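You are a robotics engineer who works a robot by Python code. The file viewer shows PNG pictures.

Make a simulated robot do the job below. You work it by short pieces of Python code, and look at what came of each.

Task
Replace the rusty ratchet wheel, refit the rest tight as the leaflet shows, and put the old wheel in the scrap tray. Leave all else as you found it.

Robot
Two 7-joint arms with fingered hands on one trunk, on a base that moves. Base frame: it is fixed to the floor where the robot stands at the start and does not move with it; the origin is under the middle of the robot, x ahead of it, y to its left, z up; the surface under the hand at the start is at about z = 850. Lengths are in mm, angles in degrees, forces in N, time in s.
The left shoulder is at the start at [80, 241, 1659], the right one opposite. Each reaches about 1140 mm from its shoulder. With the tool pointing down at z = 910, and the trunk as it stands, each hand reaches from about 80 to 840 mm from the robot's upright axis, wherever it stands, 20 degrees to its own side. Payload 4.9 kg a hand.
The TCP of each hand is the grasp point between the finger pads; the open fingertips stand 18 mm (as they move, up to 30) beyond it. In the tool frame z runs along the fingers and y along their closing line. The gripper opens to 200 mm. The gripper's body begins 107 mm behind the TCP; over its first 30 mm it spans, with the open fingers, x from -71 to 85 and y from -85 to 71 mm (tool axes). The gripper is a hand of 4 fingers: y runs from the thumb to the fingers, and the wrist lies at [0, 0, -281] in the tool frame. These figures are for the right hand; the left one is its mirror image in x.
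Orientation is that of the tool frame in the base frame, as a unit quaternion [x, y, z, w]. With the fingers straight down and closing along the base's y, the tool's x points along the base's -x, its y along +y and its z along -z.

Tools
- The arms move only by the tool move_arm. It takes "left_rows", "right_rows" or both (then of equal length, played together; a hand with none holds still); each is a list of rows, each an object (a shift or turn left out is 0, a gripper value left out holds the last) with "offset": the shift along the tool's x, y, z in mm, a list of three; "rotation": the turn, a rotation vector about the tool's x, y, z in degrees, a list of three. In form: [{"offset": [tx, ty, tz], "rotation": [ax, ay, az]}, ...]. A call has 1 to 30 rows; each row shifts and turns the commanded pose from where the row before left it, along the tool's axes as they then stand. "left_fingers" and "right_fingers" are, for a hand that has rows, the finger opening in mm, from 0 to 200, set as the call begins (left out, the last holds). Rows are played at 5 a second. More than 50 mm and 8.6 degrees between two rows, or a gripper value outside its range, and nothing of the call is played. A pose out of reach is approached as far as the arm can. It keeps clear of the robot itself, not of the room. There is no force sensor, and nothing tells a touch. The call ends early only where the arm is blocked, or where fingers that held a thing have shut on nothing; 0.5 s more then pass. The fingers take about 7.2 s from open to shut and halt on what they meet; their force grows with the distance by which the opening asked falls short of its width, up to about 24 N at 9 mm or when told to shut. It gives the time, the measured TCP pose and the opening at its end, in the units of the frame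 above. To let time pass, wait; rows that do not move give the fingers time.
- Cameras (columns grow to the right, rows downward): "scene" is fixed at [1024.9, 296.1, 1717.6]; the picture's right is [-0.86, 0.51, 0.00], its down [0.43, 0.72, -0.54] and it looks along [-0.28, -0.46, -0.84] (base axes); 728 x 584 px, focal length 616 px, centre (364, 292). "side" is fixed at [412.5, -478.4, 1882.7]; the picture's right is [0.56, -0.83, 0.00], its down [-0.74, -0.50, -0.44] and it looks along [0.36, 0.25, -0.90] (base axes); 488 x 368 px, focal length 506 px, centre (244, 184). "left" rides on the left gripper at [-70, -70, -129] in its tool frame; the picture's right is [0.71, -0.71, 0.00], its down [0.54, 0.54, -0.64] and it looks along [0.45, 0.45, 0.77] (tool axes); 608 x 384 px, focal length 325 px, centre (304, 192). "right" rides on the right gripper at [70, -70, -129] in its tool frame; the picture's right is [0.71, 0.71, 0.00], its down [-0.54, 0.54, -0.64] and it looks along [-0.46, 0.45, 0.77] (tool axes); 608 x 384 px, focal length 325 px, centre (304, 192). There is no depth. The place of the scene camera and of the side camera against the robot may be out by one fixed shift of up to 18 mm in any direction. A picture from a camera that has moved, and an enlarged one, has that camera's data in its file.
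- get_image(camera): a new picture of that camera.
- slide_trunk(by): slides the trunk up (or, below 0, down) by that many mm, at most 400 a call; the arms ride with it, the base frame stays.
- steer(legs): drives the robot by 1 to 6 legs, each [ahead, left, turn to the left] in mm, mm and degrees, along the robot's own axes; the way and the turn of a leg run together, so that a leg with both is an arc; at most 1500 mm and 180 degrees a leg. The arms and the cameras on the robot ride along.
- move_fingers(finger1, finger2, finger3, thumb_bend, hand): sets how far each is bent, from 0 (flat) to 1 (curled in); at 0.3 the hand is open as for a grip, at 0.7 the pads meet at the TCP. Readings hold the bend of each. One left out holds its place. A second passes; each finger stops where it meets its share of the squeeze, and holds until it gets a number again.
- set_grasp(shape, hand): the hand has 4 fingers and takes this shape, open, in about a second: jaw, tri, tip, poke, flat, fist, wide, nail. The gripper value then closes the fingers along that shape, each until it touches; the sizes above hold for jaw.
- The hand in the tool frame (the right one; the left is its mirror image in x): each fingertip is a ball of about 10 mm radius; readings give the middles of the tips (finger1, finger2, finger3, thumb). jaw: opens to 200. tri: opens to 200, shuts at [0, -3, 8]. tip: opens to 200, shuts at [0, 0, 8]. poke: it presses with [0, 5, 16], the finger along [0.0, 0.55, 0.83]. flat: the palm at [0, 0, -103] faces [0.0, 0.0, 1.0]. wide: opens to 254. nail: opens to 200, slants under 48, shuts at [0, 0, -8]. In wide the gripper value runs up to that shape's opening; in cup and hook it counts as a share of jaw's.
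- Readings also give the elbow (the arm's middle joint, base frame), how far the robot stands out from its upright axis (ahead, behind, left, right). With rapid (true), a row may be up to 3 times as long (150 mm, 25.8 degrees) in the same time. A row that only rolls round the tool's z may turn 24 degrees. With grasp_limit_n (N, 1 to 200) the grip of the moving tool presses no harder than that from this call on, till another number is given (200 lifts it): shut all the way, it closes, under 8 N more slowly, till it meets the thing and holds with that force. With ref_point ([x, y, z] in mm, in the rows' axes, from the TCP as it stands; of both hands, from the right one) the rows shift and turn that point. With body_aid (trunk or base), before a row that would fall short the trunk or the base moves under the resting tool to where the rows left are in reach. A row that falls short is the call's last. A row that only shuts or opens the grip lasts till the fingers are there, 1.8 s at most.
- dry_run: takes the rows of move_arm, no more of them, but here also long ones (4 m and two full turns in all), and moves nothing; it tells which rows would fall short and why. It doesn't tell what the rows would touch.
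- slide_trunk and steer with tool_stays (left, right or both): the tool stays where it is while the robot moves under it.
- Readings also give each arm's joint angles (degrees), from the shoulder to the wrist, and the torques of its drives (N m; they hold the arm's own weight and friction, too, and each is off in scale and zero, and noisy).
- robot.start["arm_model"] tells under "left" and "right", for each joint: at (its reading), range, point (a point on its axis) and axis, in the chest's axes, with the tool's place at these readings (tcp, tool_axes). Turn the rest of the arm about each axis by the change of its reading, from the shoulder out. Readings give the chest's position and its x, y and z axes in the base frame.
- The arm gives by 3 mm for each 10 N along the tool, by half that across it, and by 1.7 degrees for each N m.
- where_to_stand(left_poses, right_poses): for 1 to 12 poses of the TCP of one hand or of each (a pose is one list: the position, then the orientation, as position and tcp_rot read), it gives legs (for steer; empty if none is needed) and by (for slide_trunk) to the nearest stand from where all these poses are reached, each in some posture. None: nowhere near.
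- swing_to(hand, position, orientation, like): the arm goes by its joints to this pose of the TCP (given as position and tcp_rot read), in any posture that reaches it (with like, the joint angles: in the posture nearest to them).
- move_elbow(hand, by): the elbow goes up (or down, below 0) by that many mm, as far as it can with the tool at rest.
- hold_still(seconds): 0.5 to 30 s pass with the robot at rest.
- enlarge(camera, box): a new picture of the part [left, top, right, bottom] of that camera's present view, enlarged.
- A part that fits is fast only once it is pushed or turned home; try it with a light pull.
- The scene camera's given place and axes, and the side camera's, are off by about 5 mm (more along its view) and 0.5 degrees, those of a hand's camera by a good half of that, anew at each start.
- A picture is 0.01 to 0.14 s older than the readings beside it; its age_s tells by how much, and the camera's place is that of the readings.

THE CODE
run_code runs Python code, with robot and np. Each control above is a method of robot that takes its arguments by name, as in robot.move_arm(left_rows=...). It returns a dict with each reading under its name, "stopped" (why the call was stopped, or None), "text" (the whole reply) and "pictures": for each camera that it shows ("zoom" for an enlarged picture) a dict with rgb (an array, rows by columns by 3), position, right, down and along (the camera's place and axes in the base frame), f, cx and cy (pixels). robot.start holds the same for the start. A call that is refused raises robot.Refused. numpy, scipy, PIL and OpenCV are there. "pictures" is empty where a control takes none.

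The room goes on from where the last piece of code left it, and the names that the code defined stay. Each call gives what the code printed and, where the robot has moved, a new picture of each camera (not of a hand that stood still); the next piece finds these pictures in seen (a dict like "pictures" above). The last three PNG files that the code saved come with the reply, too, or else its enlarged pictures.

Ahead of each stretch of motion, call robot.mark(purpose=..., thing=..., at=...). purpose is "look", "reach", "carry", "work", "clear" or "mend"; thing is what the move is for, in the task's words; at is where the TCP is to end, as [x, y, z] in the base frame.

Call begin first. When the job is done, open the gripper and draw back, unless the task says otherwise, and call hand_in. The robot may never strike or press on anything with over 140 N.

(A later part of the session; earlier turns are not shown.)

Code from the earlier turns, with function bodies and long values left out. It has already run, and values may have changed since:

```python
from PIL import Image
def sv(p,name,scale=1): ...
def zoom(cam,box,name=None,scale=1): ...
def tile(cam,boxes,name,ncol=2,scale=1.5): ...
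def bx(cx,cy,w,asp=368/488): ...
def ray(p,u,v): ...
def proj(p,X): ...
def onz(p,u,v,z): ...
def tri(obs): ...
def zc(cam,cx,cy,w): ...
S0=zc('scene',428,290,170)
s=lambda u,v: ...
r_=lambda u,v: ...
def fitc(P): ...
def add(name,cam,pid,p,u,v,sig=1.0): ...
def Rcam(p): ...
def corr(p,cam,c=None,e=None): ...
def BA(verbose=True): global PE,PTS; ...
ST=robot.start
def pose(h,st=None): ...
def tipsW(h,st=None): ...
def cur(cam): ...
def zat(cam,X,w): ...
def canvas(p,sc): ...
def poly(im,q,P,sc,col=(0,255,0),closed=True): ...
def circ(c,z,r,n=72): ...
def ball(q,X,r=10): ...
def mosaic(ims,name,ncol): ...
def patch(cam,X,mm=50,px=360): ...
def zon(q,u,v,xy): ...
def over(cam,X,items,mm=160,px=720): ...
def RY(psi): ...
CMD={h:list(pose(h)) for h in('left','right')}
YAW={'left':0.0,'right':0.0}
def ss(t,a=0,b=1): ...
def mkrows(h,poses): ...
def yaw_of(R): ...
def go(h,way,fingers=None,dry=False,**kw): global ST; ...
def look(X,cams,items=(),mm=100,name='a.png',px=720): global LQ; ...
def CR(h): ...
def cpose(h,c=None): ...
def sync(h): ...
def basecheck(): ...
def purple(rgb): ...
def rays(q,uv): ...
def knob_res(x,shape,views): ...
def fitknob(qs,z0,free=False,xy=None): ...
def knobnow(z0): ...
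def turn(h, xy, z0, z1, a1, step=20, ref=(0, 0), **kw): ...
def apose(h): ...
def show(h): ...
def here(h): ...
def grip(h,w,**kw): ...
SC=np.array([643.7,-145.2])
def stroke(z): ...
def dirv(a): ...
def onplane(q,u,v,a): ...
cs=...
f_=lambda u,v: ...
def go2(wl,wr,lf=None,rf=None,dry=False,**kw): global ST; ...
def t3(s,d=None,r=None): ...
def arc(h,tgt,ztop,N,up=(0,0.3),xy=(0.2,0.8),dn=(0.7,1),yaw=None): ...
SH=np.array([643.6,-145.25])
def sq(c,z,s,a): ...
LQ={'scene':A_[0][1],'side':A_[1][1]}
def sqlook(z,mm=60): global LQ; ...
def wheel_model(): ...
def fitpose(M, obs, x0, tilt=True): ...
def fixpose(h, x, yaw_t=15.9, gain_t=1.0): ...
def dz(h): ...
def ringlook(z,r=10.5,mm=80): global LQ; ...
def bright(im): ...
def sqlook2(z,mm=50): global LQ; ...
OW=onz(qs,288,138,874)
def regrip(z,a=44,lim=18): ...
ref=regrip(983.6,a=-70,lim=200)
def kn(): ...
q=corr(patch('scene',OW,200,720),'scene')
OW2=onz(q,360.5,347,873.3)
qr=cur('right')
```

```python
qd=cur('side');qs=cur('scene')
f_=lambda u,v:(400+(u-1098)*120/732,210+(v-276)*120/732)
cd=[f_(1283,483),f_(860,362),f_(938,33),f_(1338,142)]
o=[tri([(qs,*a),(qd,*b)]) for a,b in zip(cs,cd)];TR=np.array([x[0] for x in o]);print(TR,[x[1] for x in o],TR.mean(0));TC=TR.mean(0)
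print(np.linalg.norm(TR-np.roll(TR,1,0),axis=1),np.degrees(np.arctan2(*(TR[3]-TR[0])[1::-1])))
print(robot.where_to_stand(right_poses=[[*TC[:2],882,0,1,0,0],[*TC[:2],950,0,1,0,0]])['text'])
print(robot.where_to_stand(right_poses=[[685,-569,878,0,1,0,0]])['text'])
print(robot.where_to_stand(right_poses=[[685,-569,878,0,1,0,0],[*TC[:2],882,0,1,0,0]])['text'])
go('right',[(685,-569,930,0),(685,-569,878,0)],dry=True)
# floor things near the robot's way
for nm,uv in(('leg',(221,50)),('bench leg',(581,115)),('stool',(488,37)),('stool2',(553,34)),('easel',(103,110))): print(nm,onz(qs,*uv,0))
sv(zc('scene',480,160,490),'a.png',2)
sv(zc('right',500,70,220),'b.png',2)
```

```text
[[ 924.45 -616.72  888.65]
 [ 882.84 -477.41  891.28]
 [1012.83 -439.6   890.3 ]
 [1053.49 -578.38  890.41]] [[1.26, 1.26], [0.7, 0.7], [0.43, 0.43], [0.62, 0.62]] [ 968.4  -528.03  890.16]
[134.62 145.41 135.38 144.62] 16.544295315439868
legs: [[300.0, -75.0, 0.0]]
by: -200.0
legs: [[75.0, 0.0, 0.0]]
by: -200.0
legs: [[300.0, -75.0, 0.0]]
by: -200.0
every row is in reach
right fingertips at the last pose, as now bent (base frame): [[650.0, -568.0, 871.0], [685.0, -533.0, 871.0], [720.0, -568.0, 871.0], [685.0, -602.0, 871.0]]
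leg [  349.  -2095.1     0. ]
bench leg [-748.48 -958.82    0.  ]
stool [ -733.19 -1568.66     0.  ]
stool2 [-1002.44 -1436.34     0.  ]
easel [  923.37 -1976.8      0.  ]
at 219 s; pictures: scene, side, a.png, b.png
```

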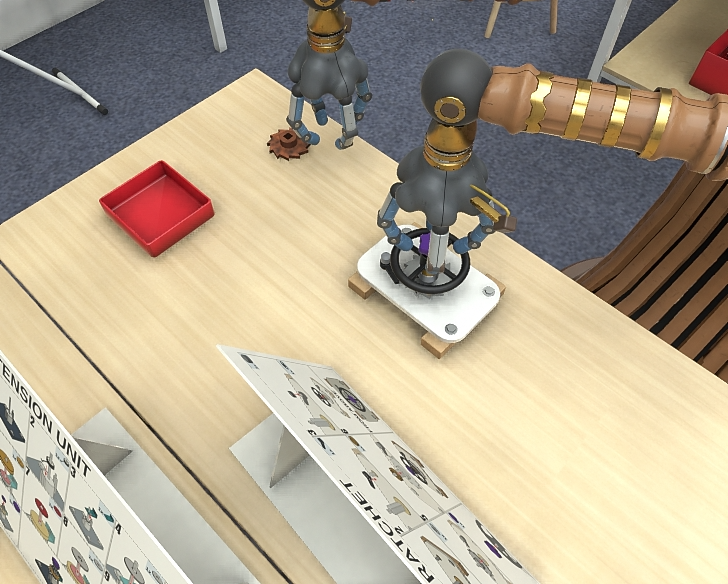

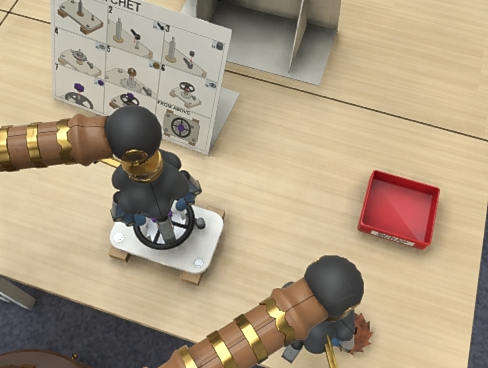

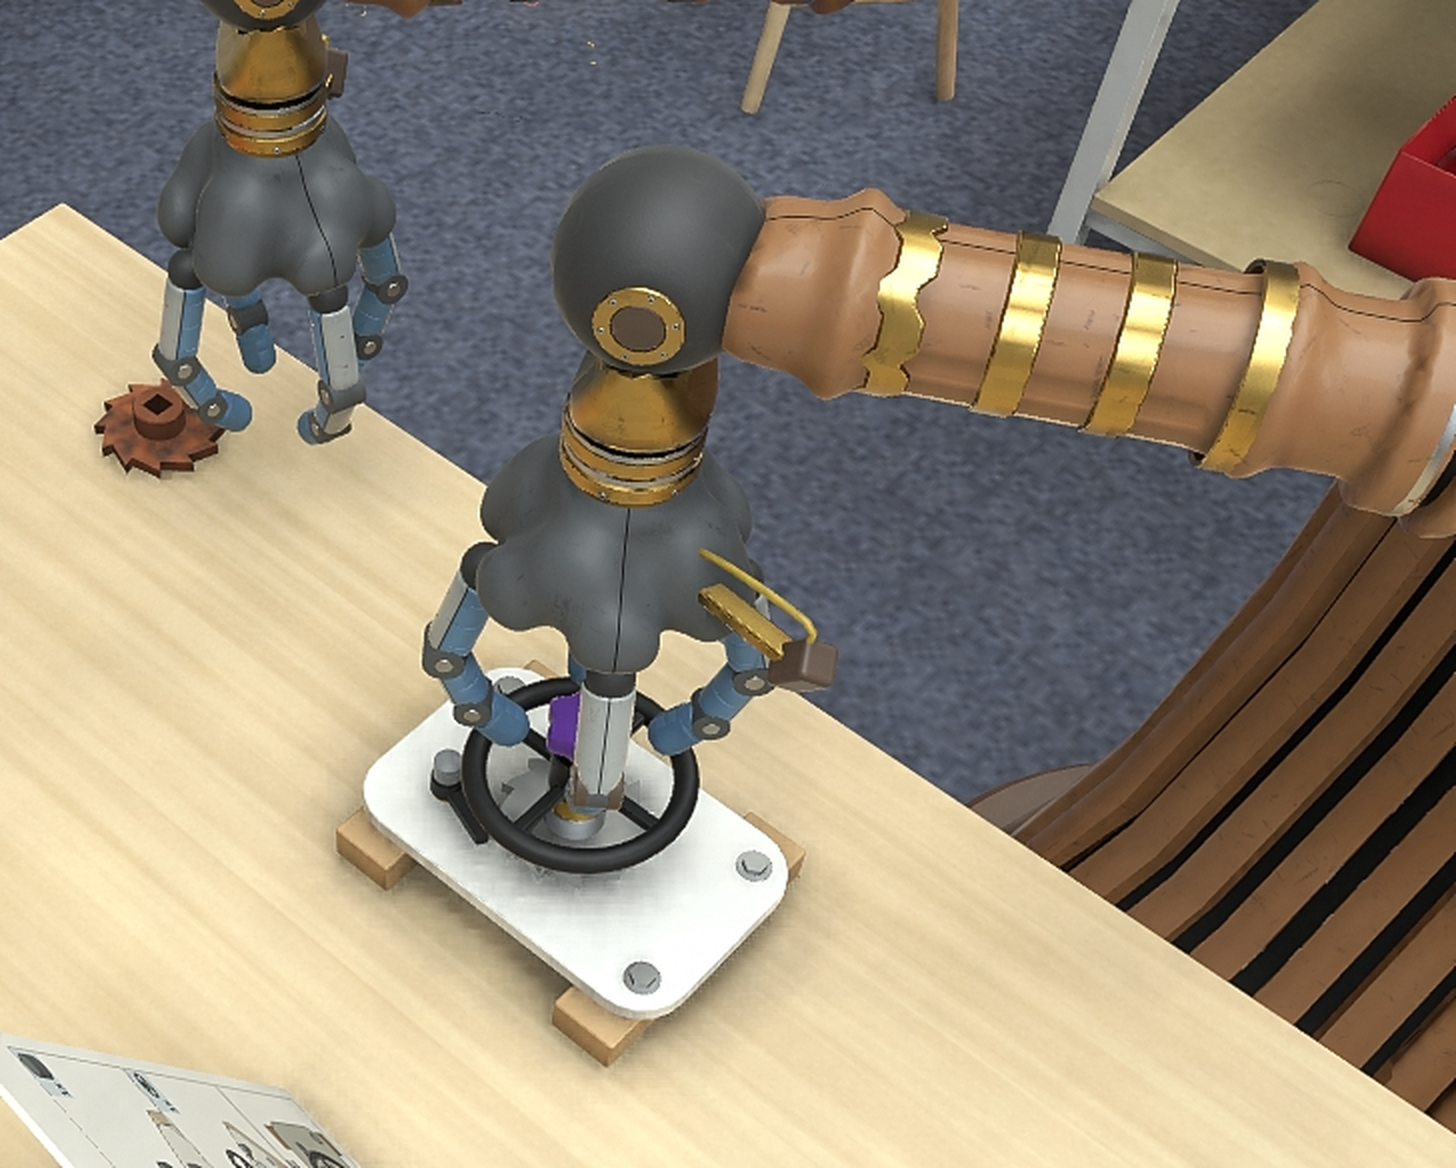

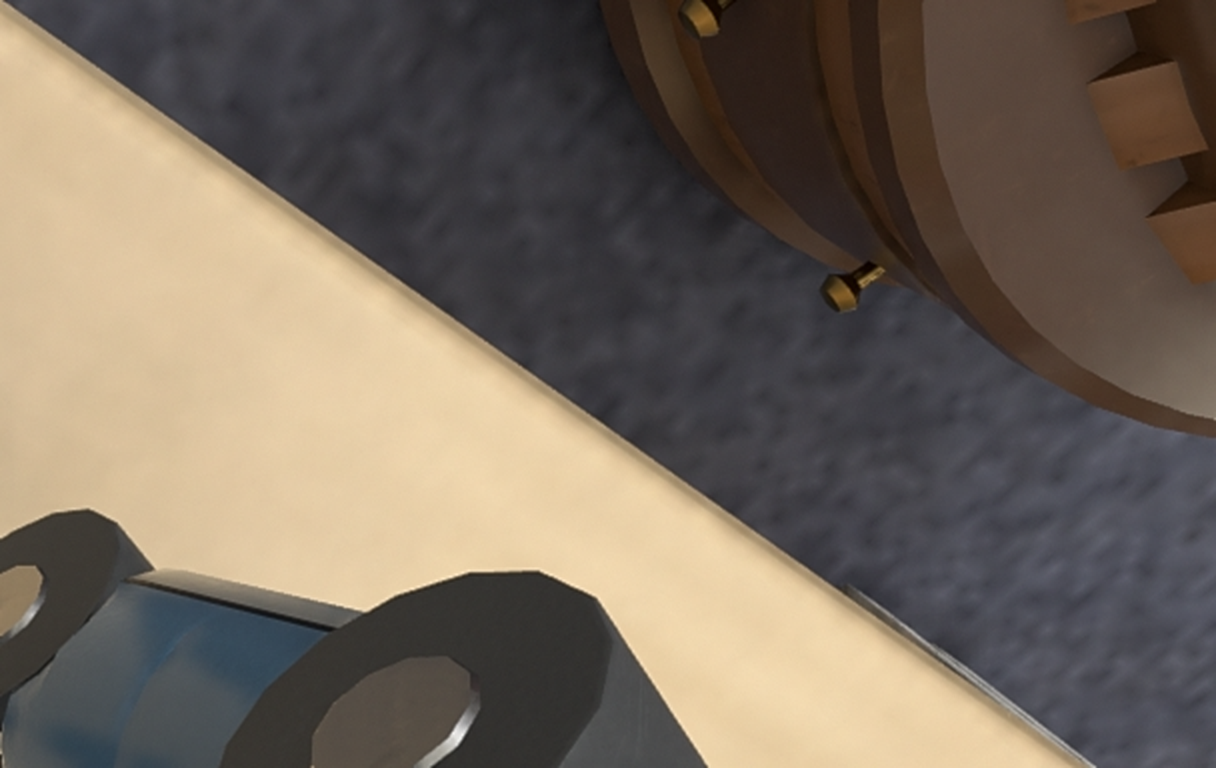

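```python
c,r=fitc([onz(qr,u/2,v/2,858) for u,v in[(236,50),(316,46),(396,85),(446,151),(186,93),(179,159),(208,225)]]);print(c,r)
OWc=(c+OW2[:2])/2 if np.linalg.norm(c-OW2[:2])<6 else OW2[:2]
N=15
wr=arc('right',[*(OWc+[1.2,-1.0]),878],930,N,xy=(0,0.65),dn=(0.5,1),yaw=25)
wl=arc('left',[560,70,1065],1065,N,up=(0,0.5),xy=(0.25,1))
go2(wl,wr,dry=True)
robot.mark(purpose='reach',thing='old ratchet wheel',at=[float(OWc[0]),float(OWc[1]),878])
go2(wl,wr,lf=110)
look([*OWc,870],['scene','right'],[],140,name='b.png')
mosaic([over(c,[*SH,935],[],150)[0] for c in('scene','side')]+basecheck(),'a.png',2)
print(fitknob([corr(zc('scene',428,290,170),'scene')],983),fitknob([corr(S0,'scene')],983))
```

```text
[ 684.27 -566.86] 43.80793092287044
every row is in reach
left fingertips at the last pose, as now bent (base frame): [[526.0, 93.0, 1057.0], [538.0, 38.0, 1057.0], [591.0, 48.0, 1057.0], [582.0, 103.0, 1057.0]]
right fingertips at the last pose, as now bent (base frame): [[654.0, -583.0, 871.0], [671.0, -537.0, 871.0], [717.0, -553.0, 871.0], [700.0, -599.0, 871.0]]
left t 222.7 pos [ 558.35   70.13 1065.76] d [-1.65  0.13  0.76] drot [0.11 0.15 0.1 ] open 109.9 stop None
   tips [[-63.1, 0.5, 8.3], [-1.1, 64.9, 7.6], [65.5, 0.3, 8.2], [0.0, -64.1, 8.6]] 
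   q [16.9, 11.1, -41.6, 104.8, 8.0, -112.8, -97.7] tau [0.23, 14.99, 1.51, 12.99, -0.1, -0.05, -0.06]
right t 222.7 pos [ 685.71 -568.18  877.8 ] d [-0.38  1.25 -0.2 ] drot [-0.09 -0.18  0.01] open 50.7 stop None
   tips [[35.3, -0.3, 8.0], [-0.3, 34.8, 7.5], [-34.8, -0.8, 7.6], [0.1, -33.5, 7.5]] 
   q [30.0, 36.9, -4.4, 35.8, 2.8, -72.2, -142.3] tau [0.43, 33.1, 0.25, 11.1, -0.21, 0.01, 0.11]
(array([983.62,  52.99]), 0.56) (array([983.6 ,  45.85]), 0.52)
at 223 s; pictures: scene, right, left, side, b.png, a.png
```

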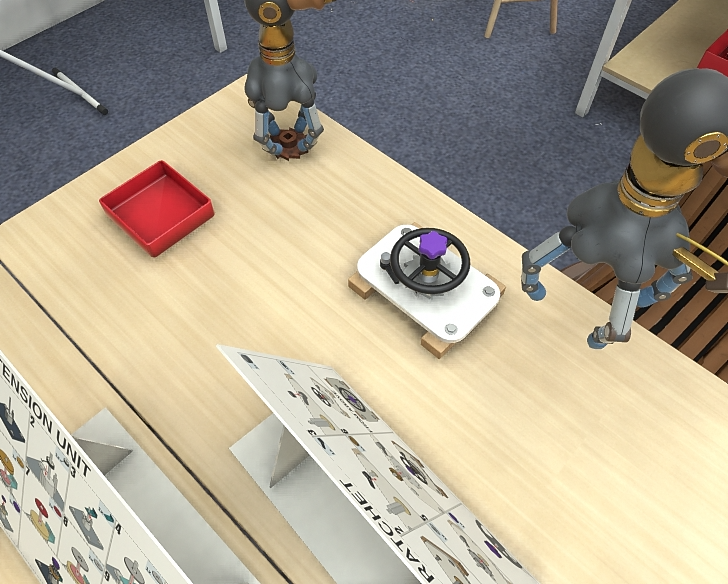

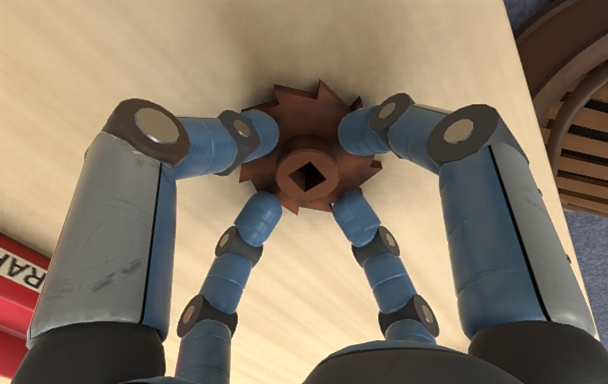

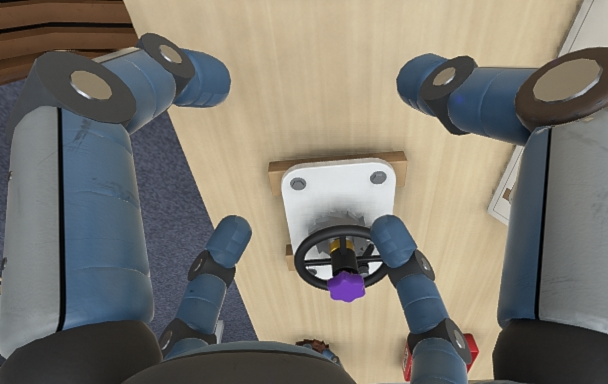

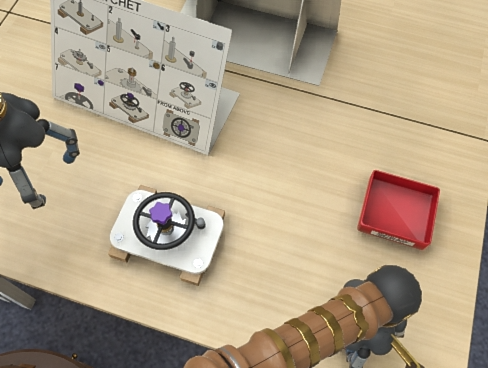

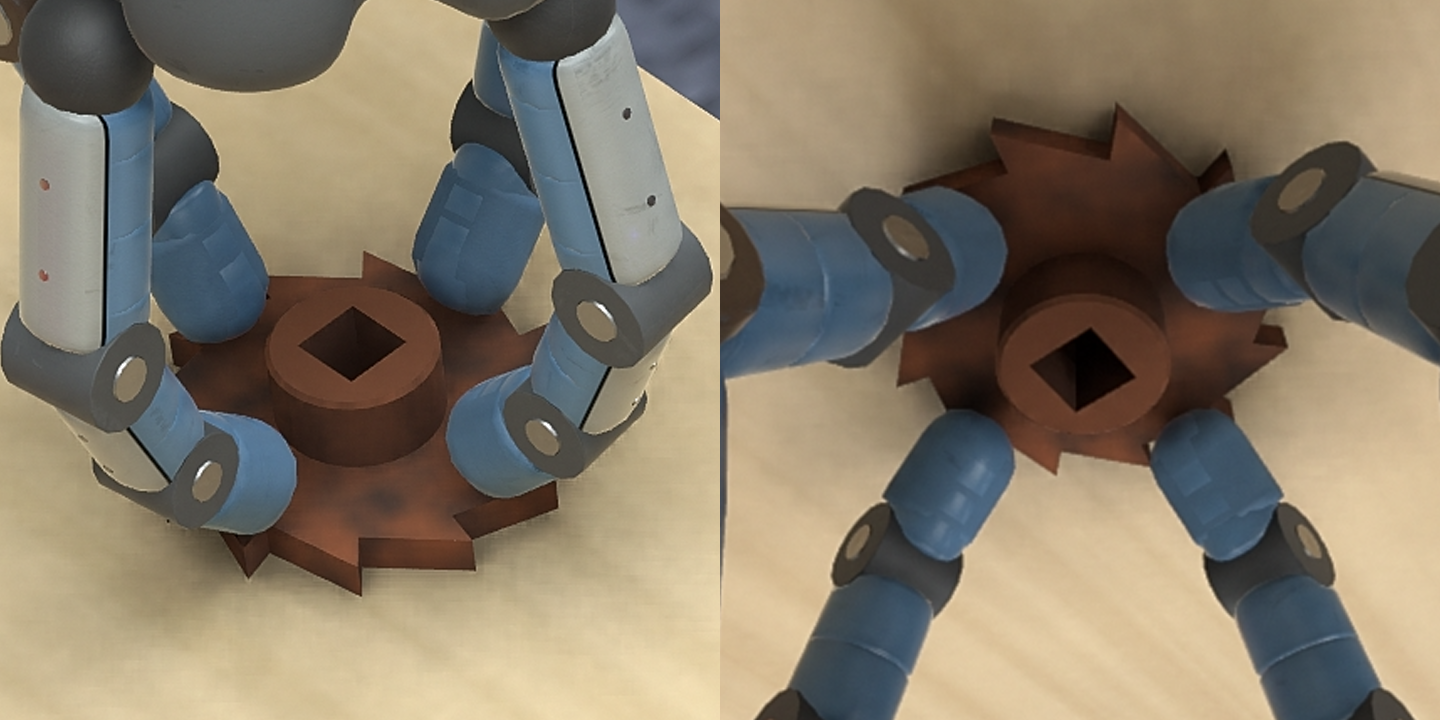

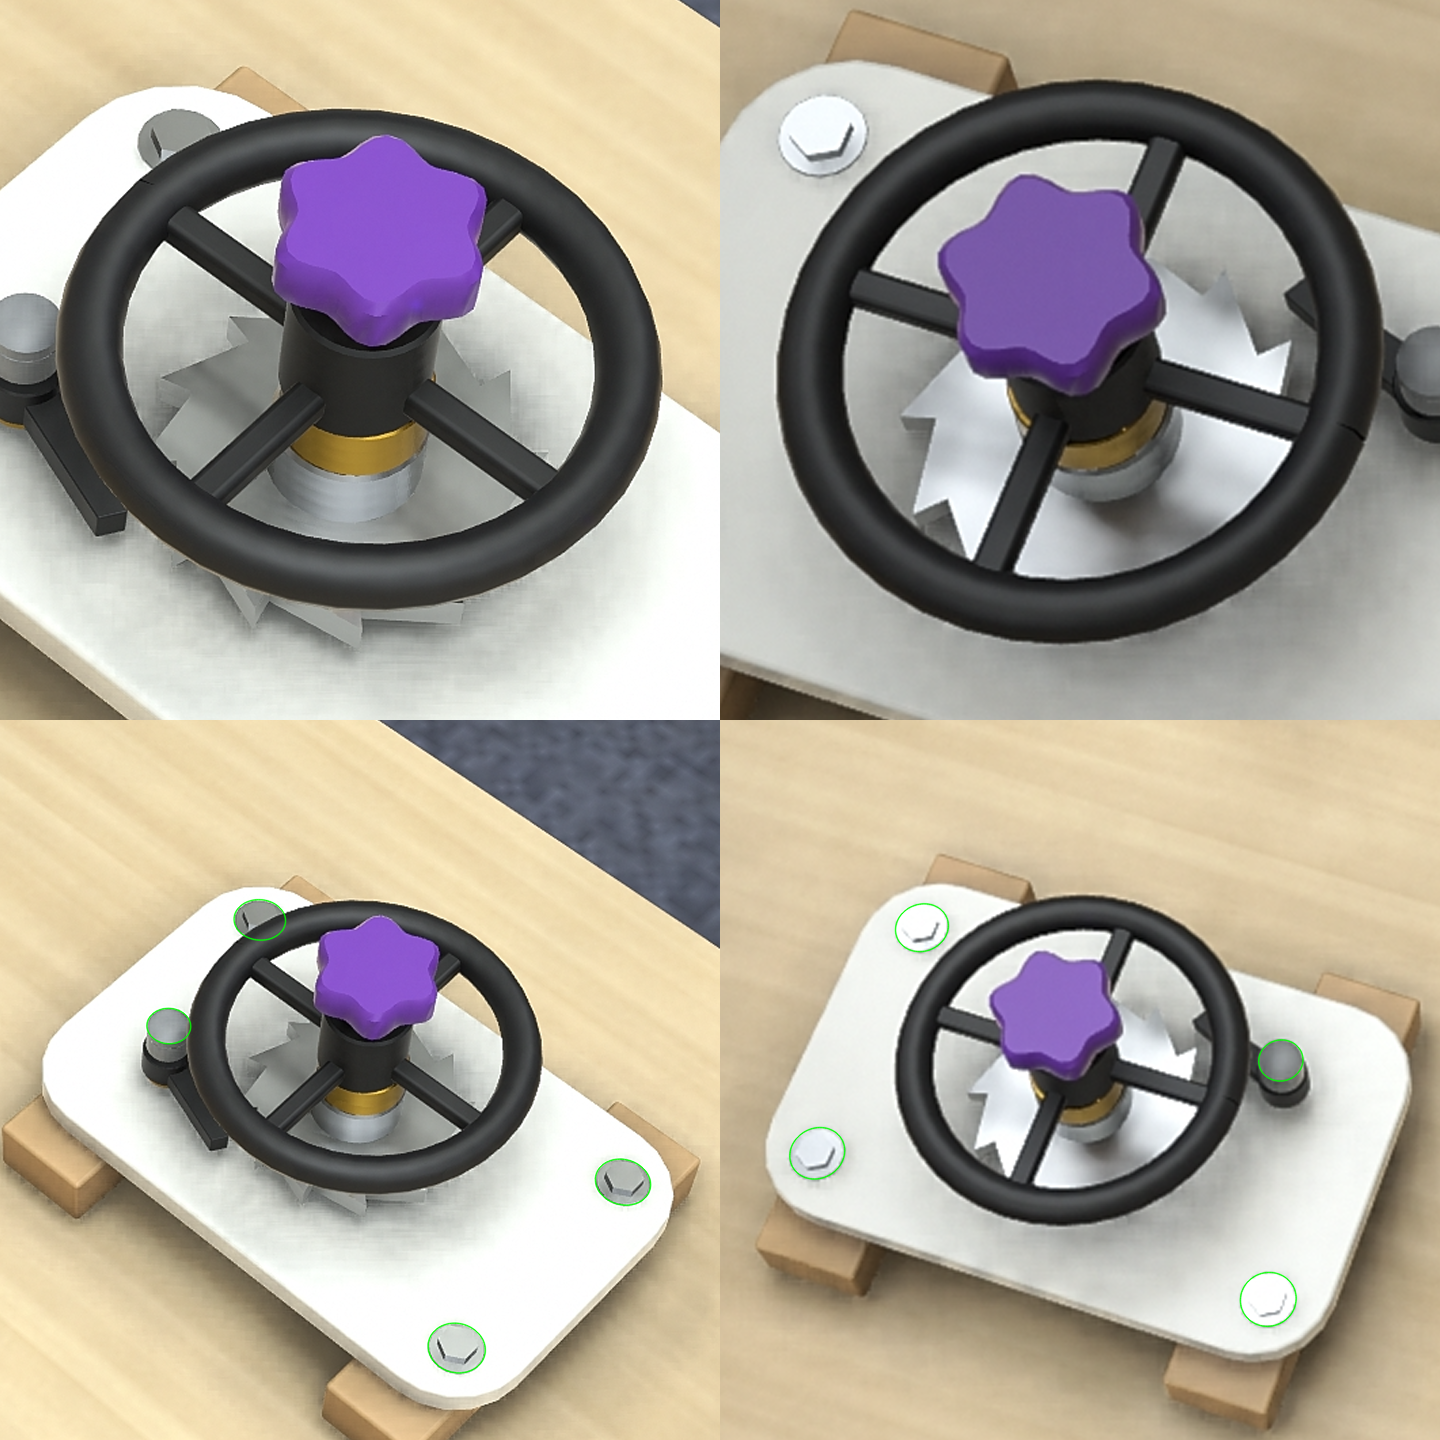

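```python
grip('right',0,grasp_limit_n=20)
robot.mark(purpose='carry',thing='old ratchet wheel',at=[968,-528,881])
go('right',arc('right',[666,-556,950],950,7,up=(0,1),xy=(0.2,1)))
if 24<ST['right_opening']<36 and not ST['stopped']:
    ST=robot.steer(legs=[[3,-415,31]]);print(ST['text'])
p,R=apose('right')
look(p,['scene','side'],[circ(p,p[2]-3,17)],260)
```

```text
right t 224.2 pos [ 685.73 -568.44  878.24] d [-0.36  0.98  0.24] drot [-0.16 -0.13 -0.14] open 28.0 stop None
   tips [[24.8, 0.5, 7.9], [-0.2, 23.0, 8.2], [-23.2, 0.2, 8.3], [0.0, -24.1, 7.7]] 
   q [30.0, 36.9, -4.4, 35.8, 2.7, -72.1, -142.3] tau [0.9, 33.27, 0.04, 12.02, -0.22, -0.21, 0.03]
right t 226.1 pos [ 665.18 -555.87  950.35] d [-0.82  0.13  0.35] drot [-0.08 -0.15 -0.04] open 28.0 stop None
   tips [[24.8, 0.5, 7.9], [0.4, 22.2, 8.5], [-22.4, 1.0, 7.9], [0.0, -24.1, 7.7]] 
   q [29.8, 27.9, -2.6, 61.2, 1.2, -88.7, -142.5] tau [1.04, 32.19, -0.2, 13.18, -0.18, -0.21, 0.01]
clock: 229.2
left_position: [555.3, -50.0, 1065.4]
left_tcp_rot: [0.999, -0.036, -0.001, 0.001]
left_opening: 109.9
left_shape: jaw
left_bend: [0.48, 0.48, 0.48, 0.48]
left_fingertips: [[-63.1, 0.5, 8.3], [-1.1, 64.9, 7.6], [65.5, 0.3, 8.2], [0.0, -64.1, 8.6]]
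left_joint angles: [17.0, 11.1, -41.5, 104.8, 8.0, -112.8, -97.7]
left_joint torques: [-0.28, 14.66, 0.74, 13.47, 0.03, -0.05, -0.11]
left_elbow: [158.6, -83.9, 1229.5]
right_position: [967.9, -533.8, 952.1]
right_tcp_rot: [-0.47, 0.883, -0.001, 0.002]
right_opening: 28.0
right_shape: jaw
right_bend: [0.64, 0.65, 0.65, 0.64]
right_fingertips: [[24.8, 0.5, 7.9], [-0.3, 21.8, 8.2], [-22.2, -0.3, 7.9], [0.0, -24.1, 7.7]]
right_joint angles: [29.8, 27.9, -2.6, 61.3, 1.2, -88.7, -142.4]
right_joint torques: [1.63, 32.23, 0.69, 13.34, -0.2, -0.06, -0.01]
right_elbow: [550.2, -557.4, 1282.9]
trunk travel left (down, up): [-677.0, 163.0]
robot x, y, heading: [116.9, -401.4, 31.1]
stands out: [738.0, 300.0, 338.0, 674.0]
chest position: [119.2, -396.3, 1658.8]
chest axes: [[0.8582, 0.5134, -0.0039], [-0.5134, 0.8582, 0.0006], [0.0037, 0.0015, 1.0]]
at 229 s; pictures: scene, right, left, side, a.png
```

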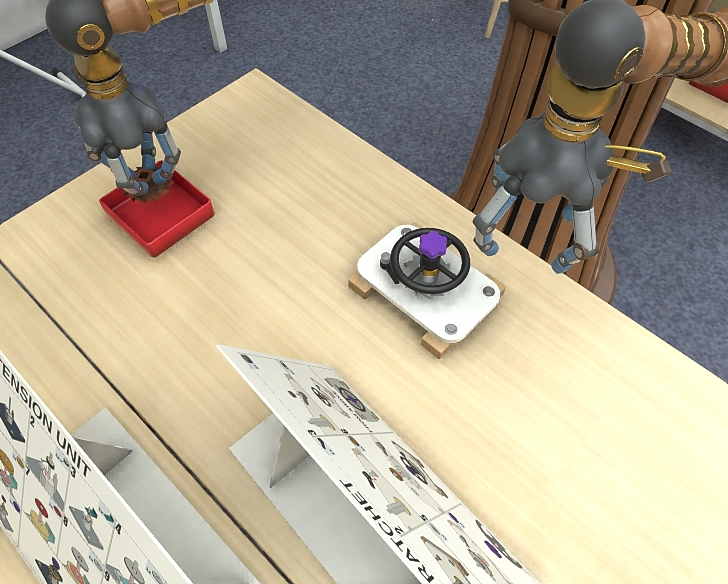

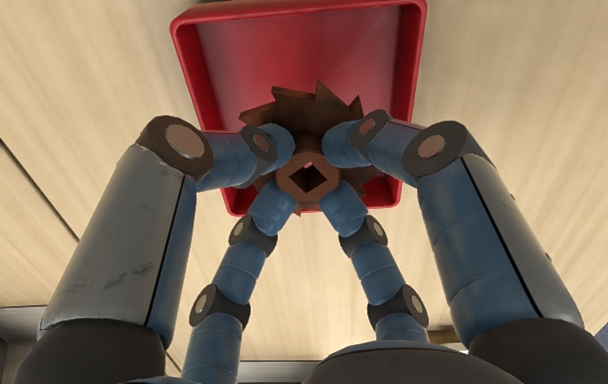

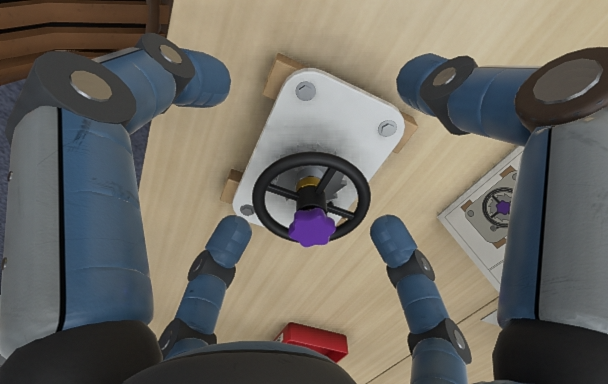

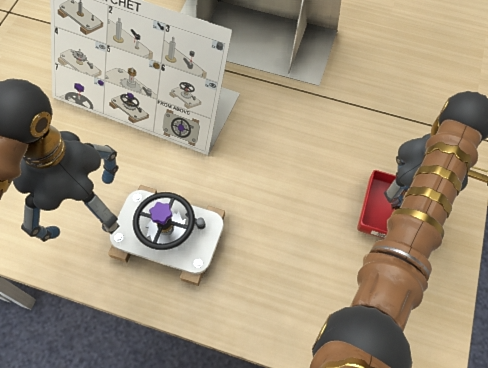

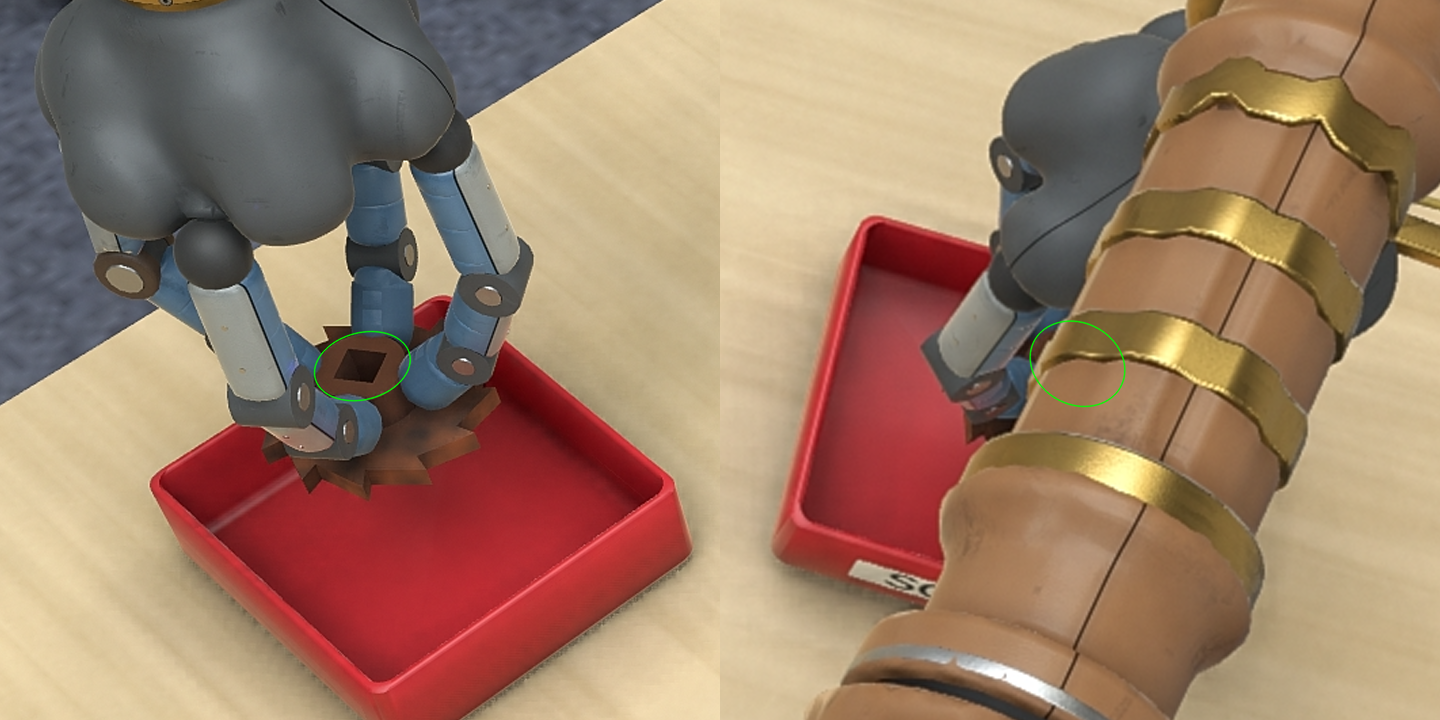

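```python
CMD['right']=list(apose('right'));CMD['left']=list(apose('left'));YAW['right']=56;YAW['left']=-184
way=arc('right',[*TC[:2],886],CMD['right'][0][2],7,xy=(0,0.6),dn=(0,1),yaw=60)+[(*TC[:2],883,60),(*TC[:2],880.5,60)]
go('right',way,dry=True)
go('right',way)
look([*TC[:2],875],['scene','right'],[],220)
```

```text
every row is in reach
right fingertips at the last pose, as now bent (base frame): [[958.0, -549.0, 872.0], [951.0, -517.0, 872.0], [981.0, -509.0, 872.0], [991.0, -540.0, 872.0]]
right t 231.5 pos [ 969.07 -528.85  881.04] d [ 0.67 -0.83  0.54] drot [0.05 0.02 0.12] open 28.0 stop None
   tips [[24.8, 0.5, 7.9], [-0.9, 21.9, 6.9], [-22.2, -0.3, 7.9], [0.0, -24.1, 7.7]] 
   q [29.5, 31.2, -3.7, 46.0, 2.0, -77.0, -146.0] tau [0.99, 28.95, -0.03, 11.29, -0.19, -0.42, 0.02]
at 231 s; pictures: scene, right, side, a.png
```

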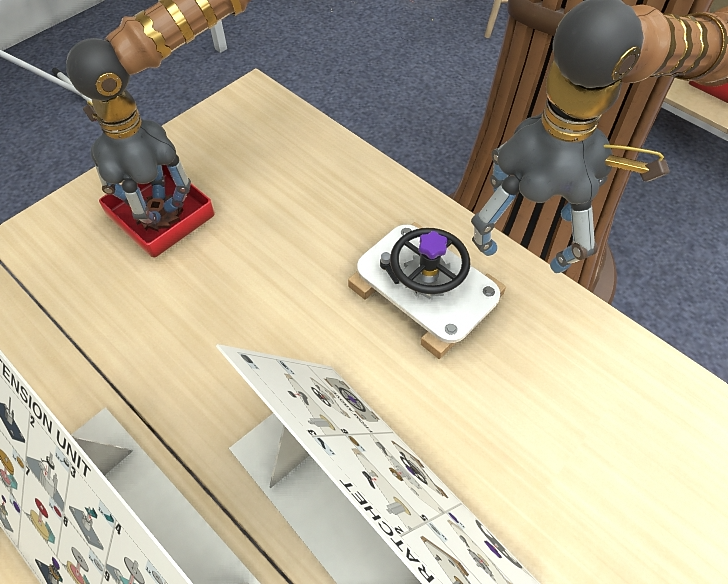

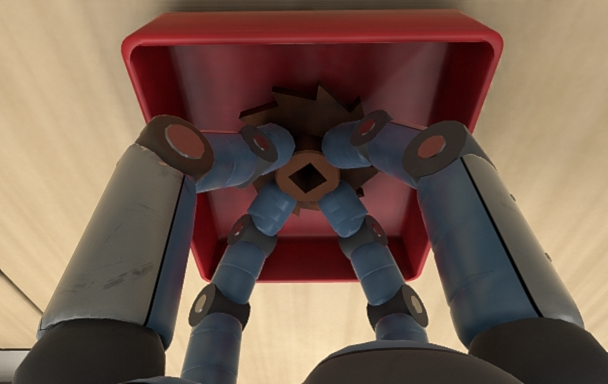

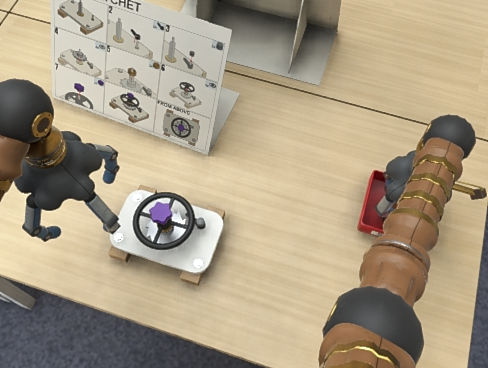

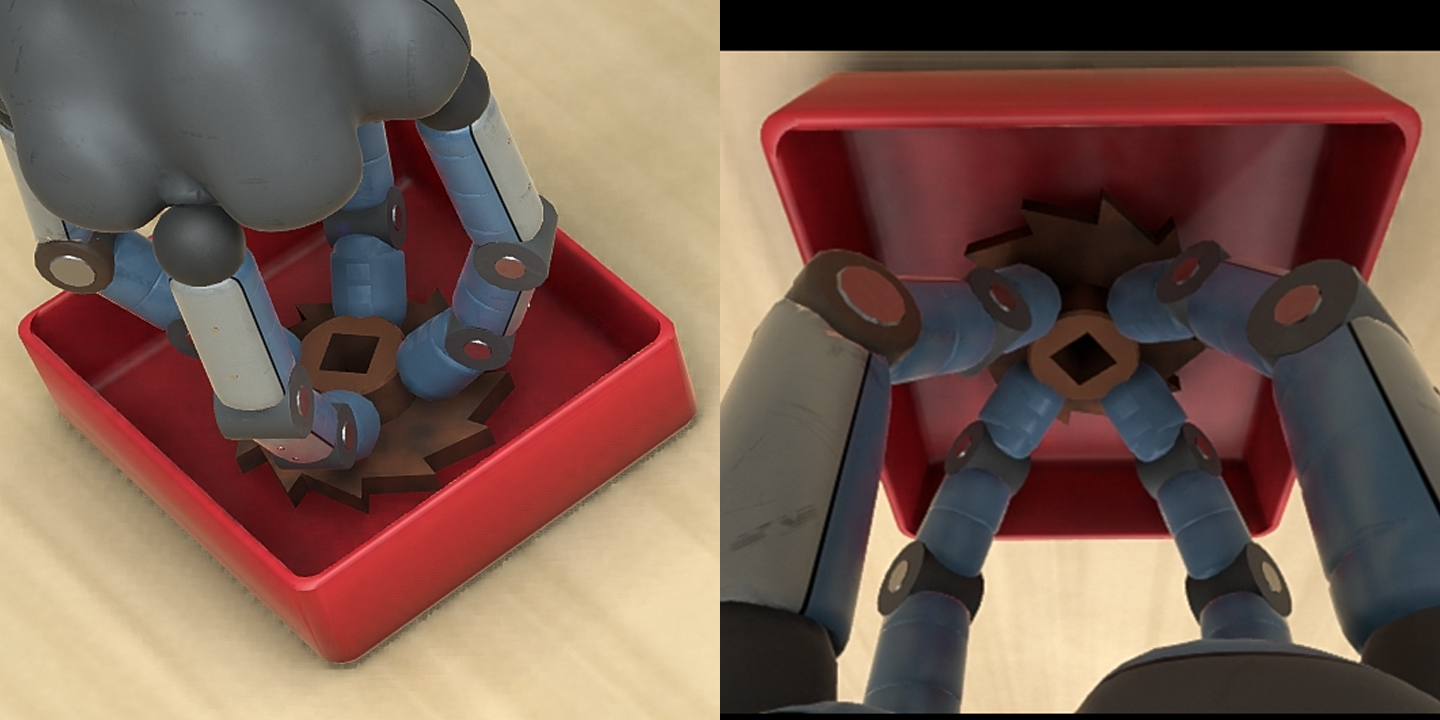

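```python
robot.mark(purpose='clear',thing='old ratchet wheel',at=[830,-560,1050])
grip('right',48)
go('right',arc('right',[830,-560,1050],1050,12,up=(0,0.7),xy=(0.3,1)),fingers=100)
mosaic([over('scene',[*TC[:2],875],[TR],220)[0],over('scene',[*SH,935],[],150)[0]]+basecheck(),'a.png',2)
print(fitknob([corr(zc('scene',428,290,170),'scene')],983))
a=robot.start['pictures']['scene']['rgb'].astype(float).mean(2);b=robot.get_image(camera='scene')['pictures']['scene']['rgb'].astype(float).mean(2)
Image.fromarray(np.stack([b,a,a],2).astype(np.uint8)).save('b.png')
```

```text
right t 233.1 pos [ 968.55 -528.84  878.59] d [ 0.15 -0.81 -1.91] drot [0.07 0.27 0.07] open 51.5 stop None
   tips [[23.8, -0.5, 3.8], [0.8, 21.2, 3.5], [-24.7, 0.2, 2.9], [0.0, -27.3, 4.0]] 
   q [29.5, 31.3, -3.7, 45.5, 2.1, -76.8, -146.0] tau [0.49, 31.11, 0.31, 12.32, -0.23, -0.05, 0.07]
right t 236.5 pos [ 829.34 -560.98 1049.22] d [-0.66 -0.98 -0.78] drot [0.07 0.16 0.13] open 100.2 stop None
   tips [[58.9, -0.1, 8.4], [-0.7, 60.3, 7.6], [-59.0, -0.1, 7.9], [-0.2, -59.8, 8.2]] 
   q [33.8, 10.3, -3.8, 100.4, 0.8, -110.6, -149.0] tau [0.35, 20.41, -0.05, 12.07, -0.2, -0.03, 0.02]
(array([983.58,  52.6 ]), 0.49)
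at 237 s; pictures: scene, right, side, a.png, b.png
```

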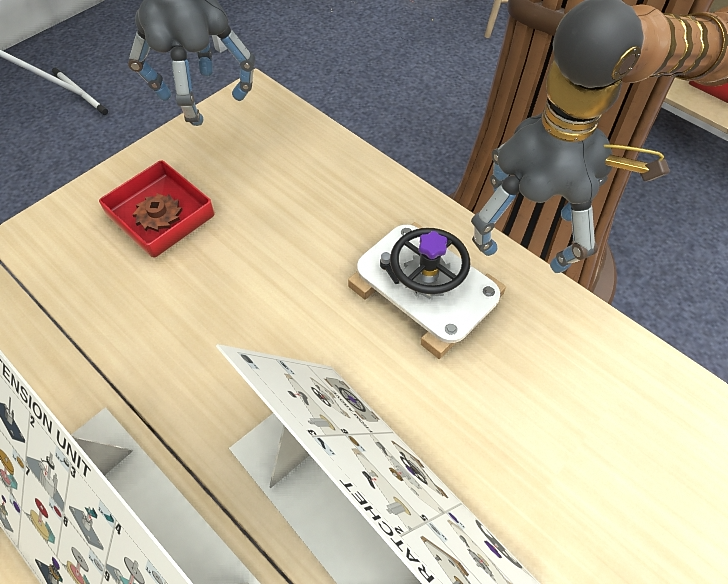

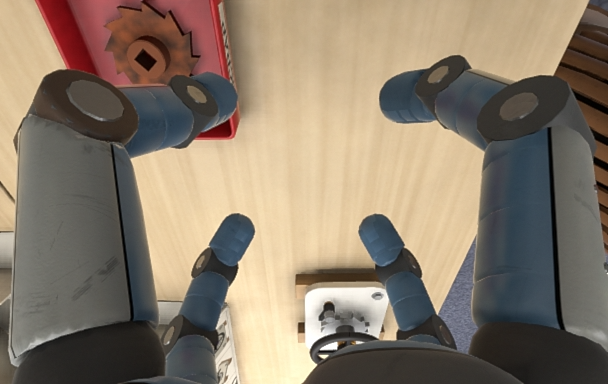

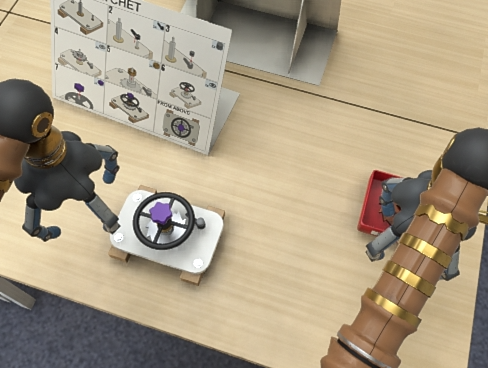

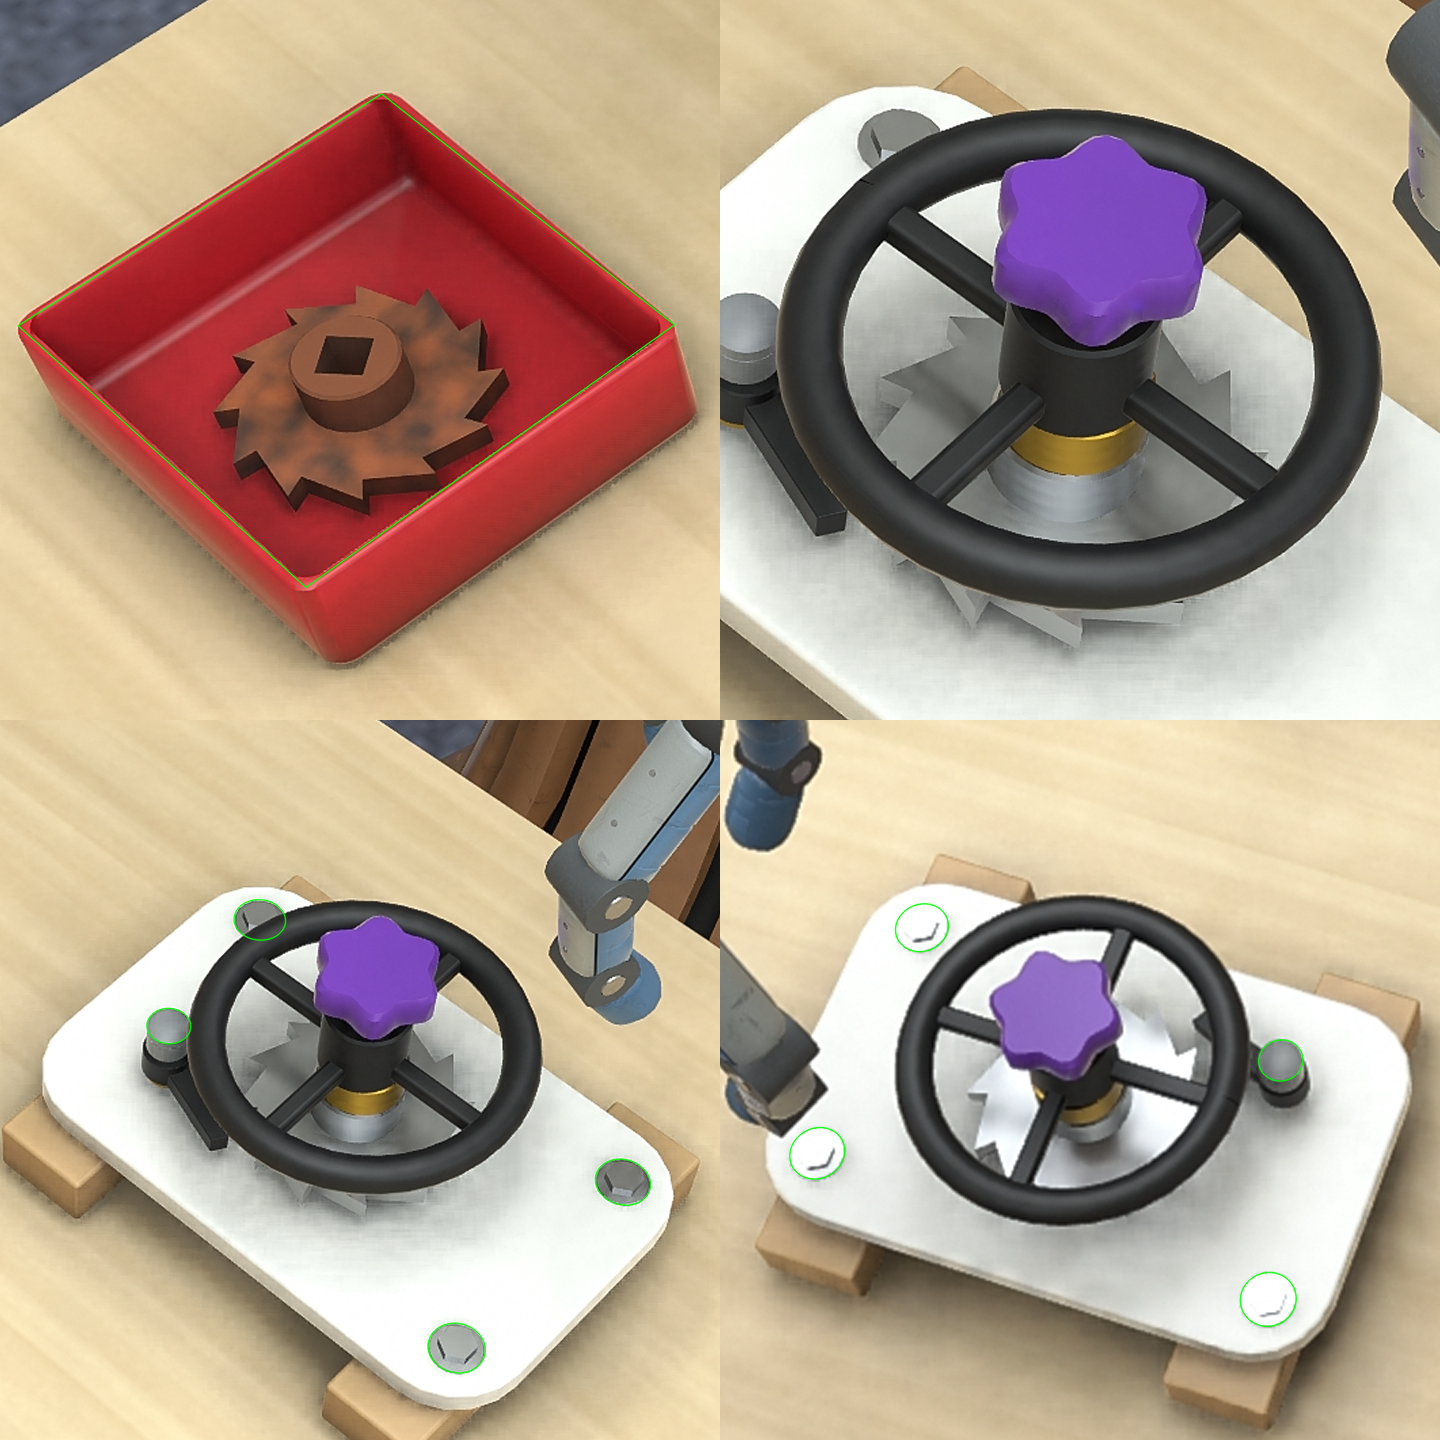

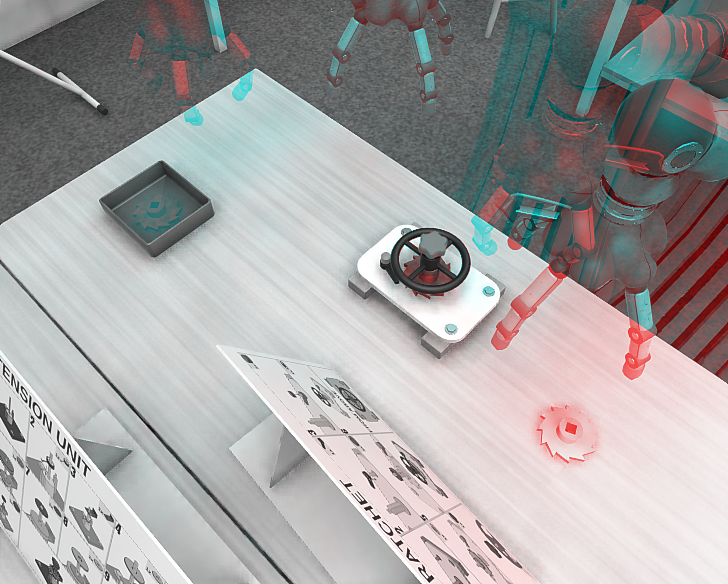

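Request:
hand_in()

```text
Handed in.
```

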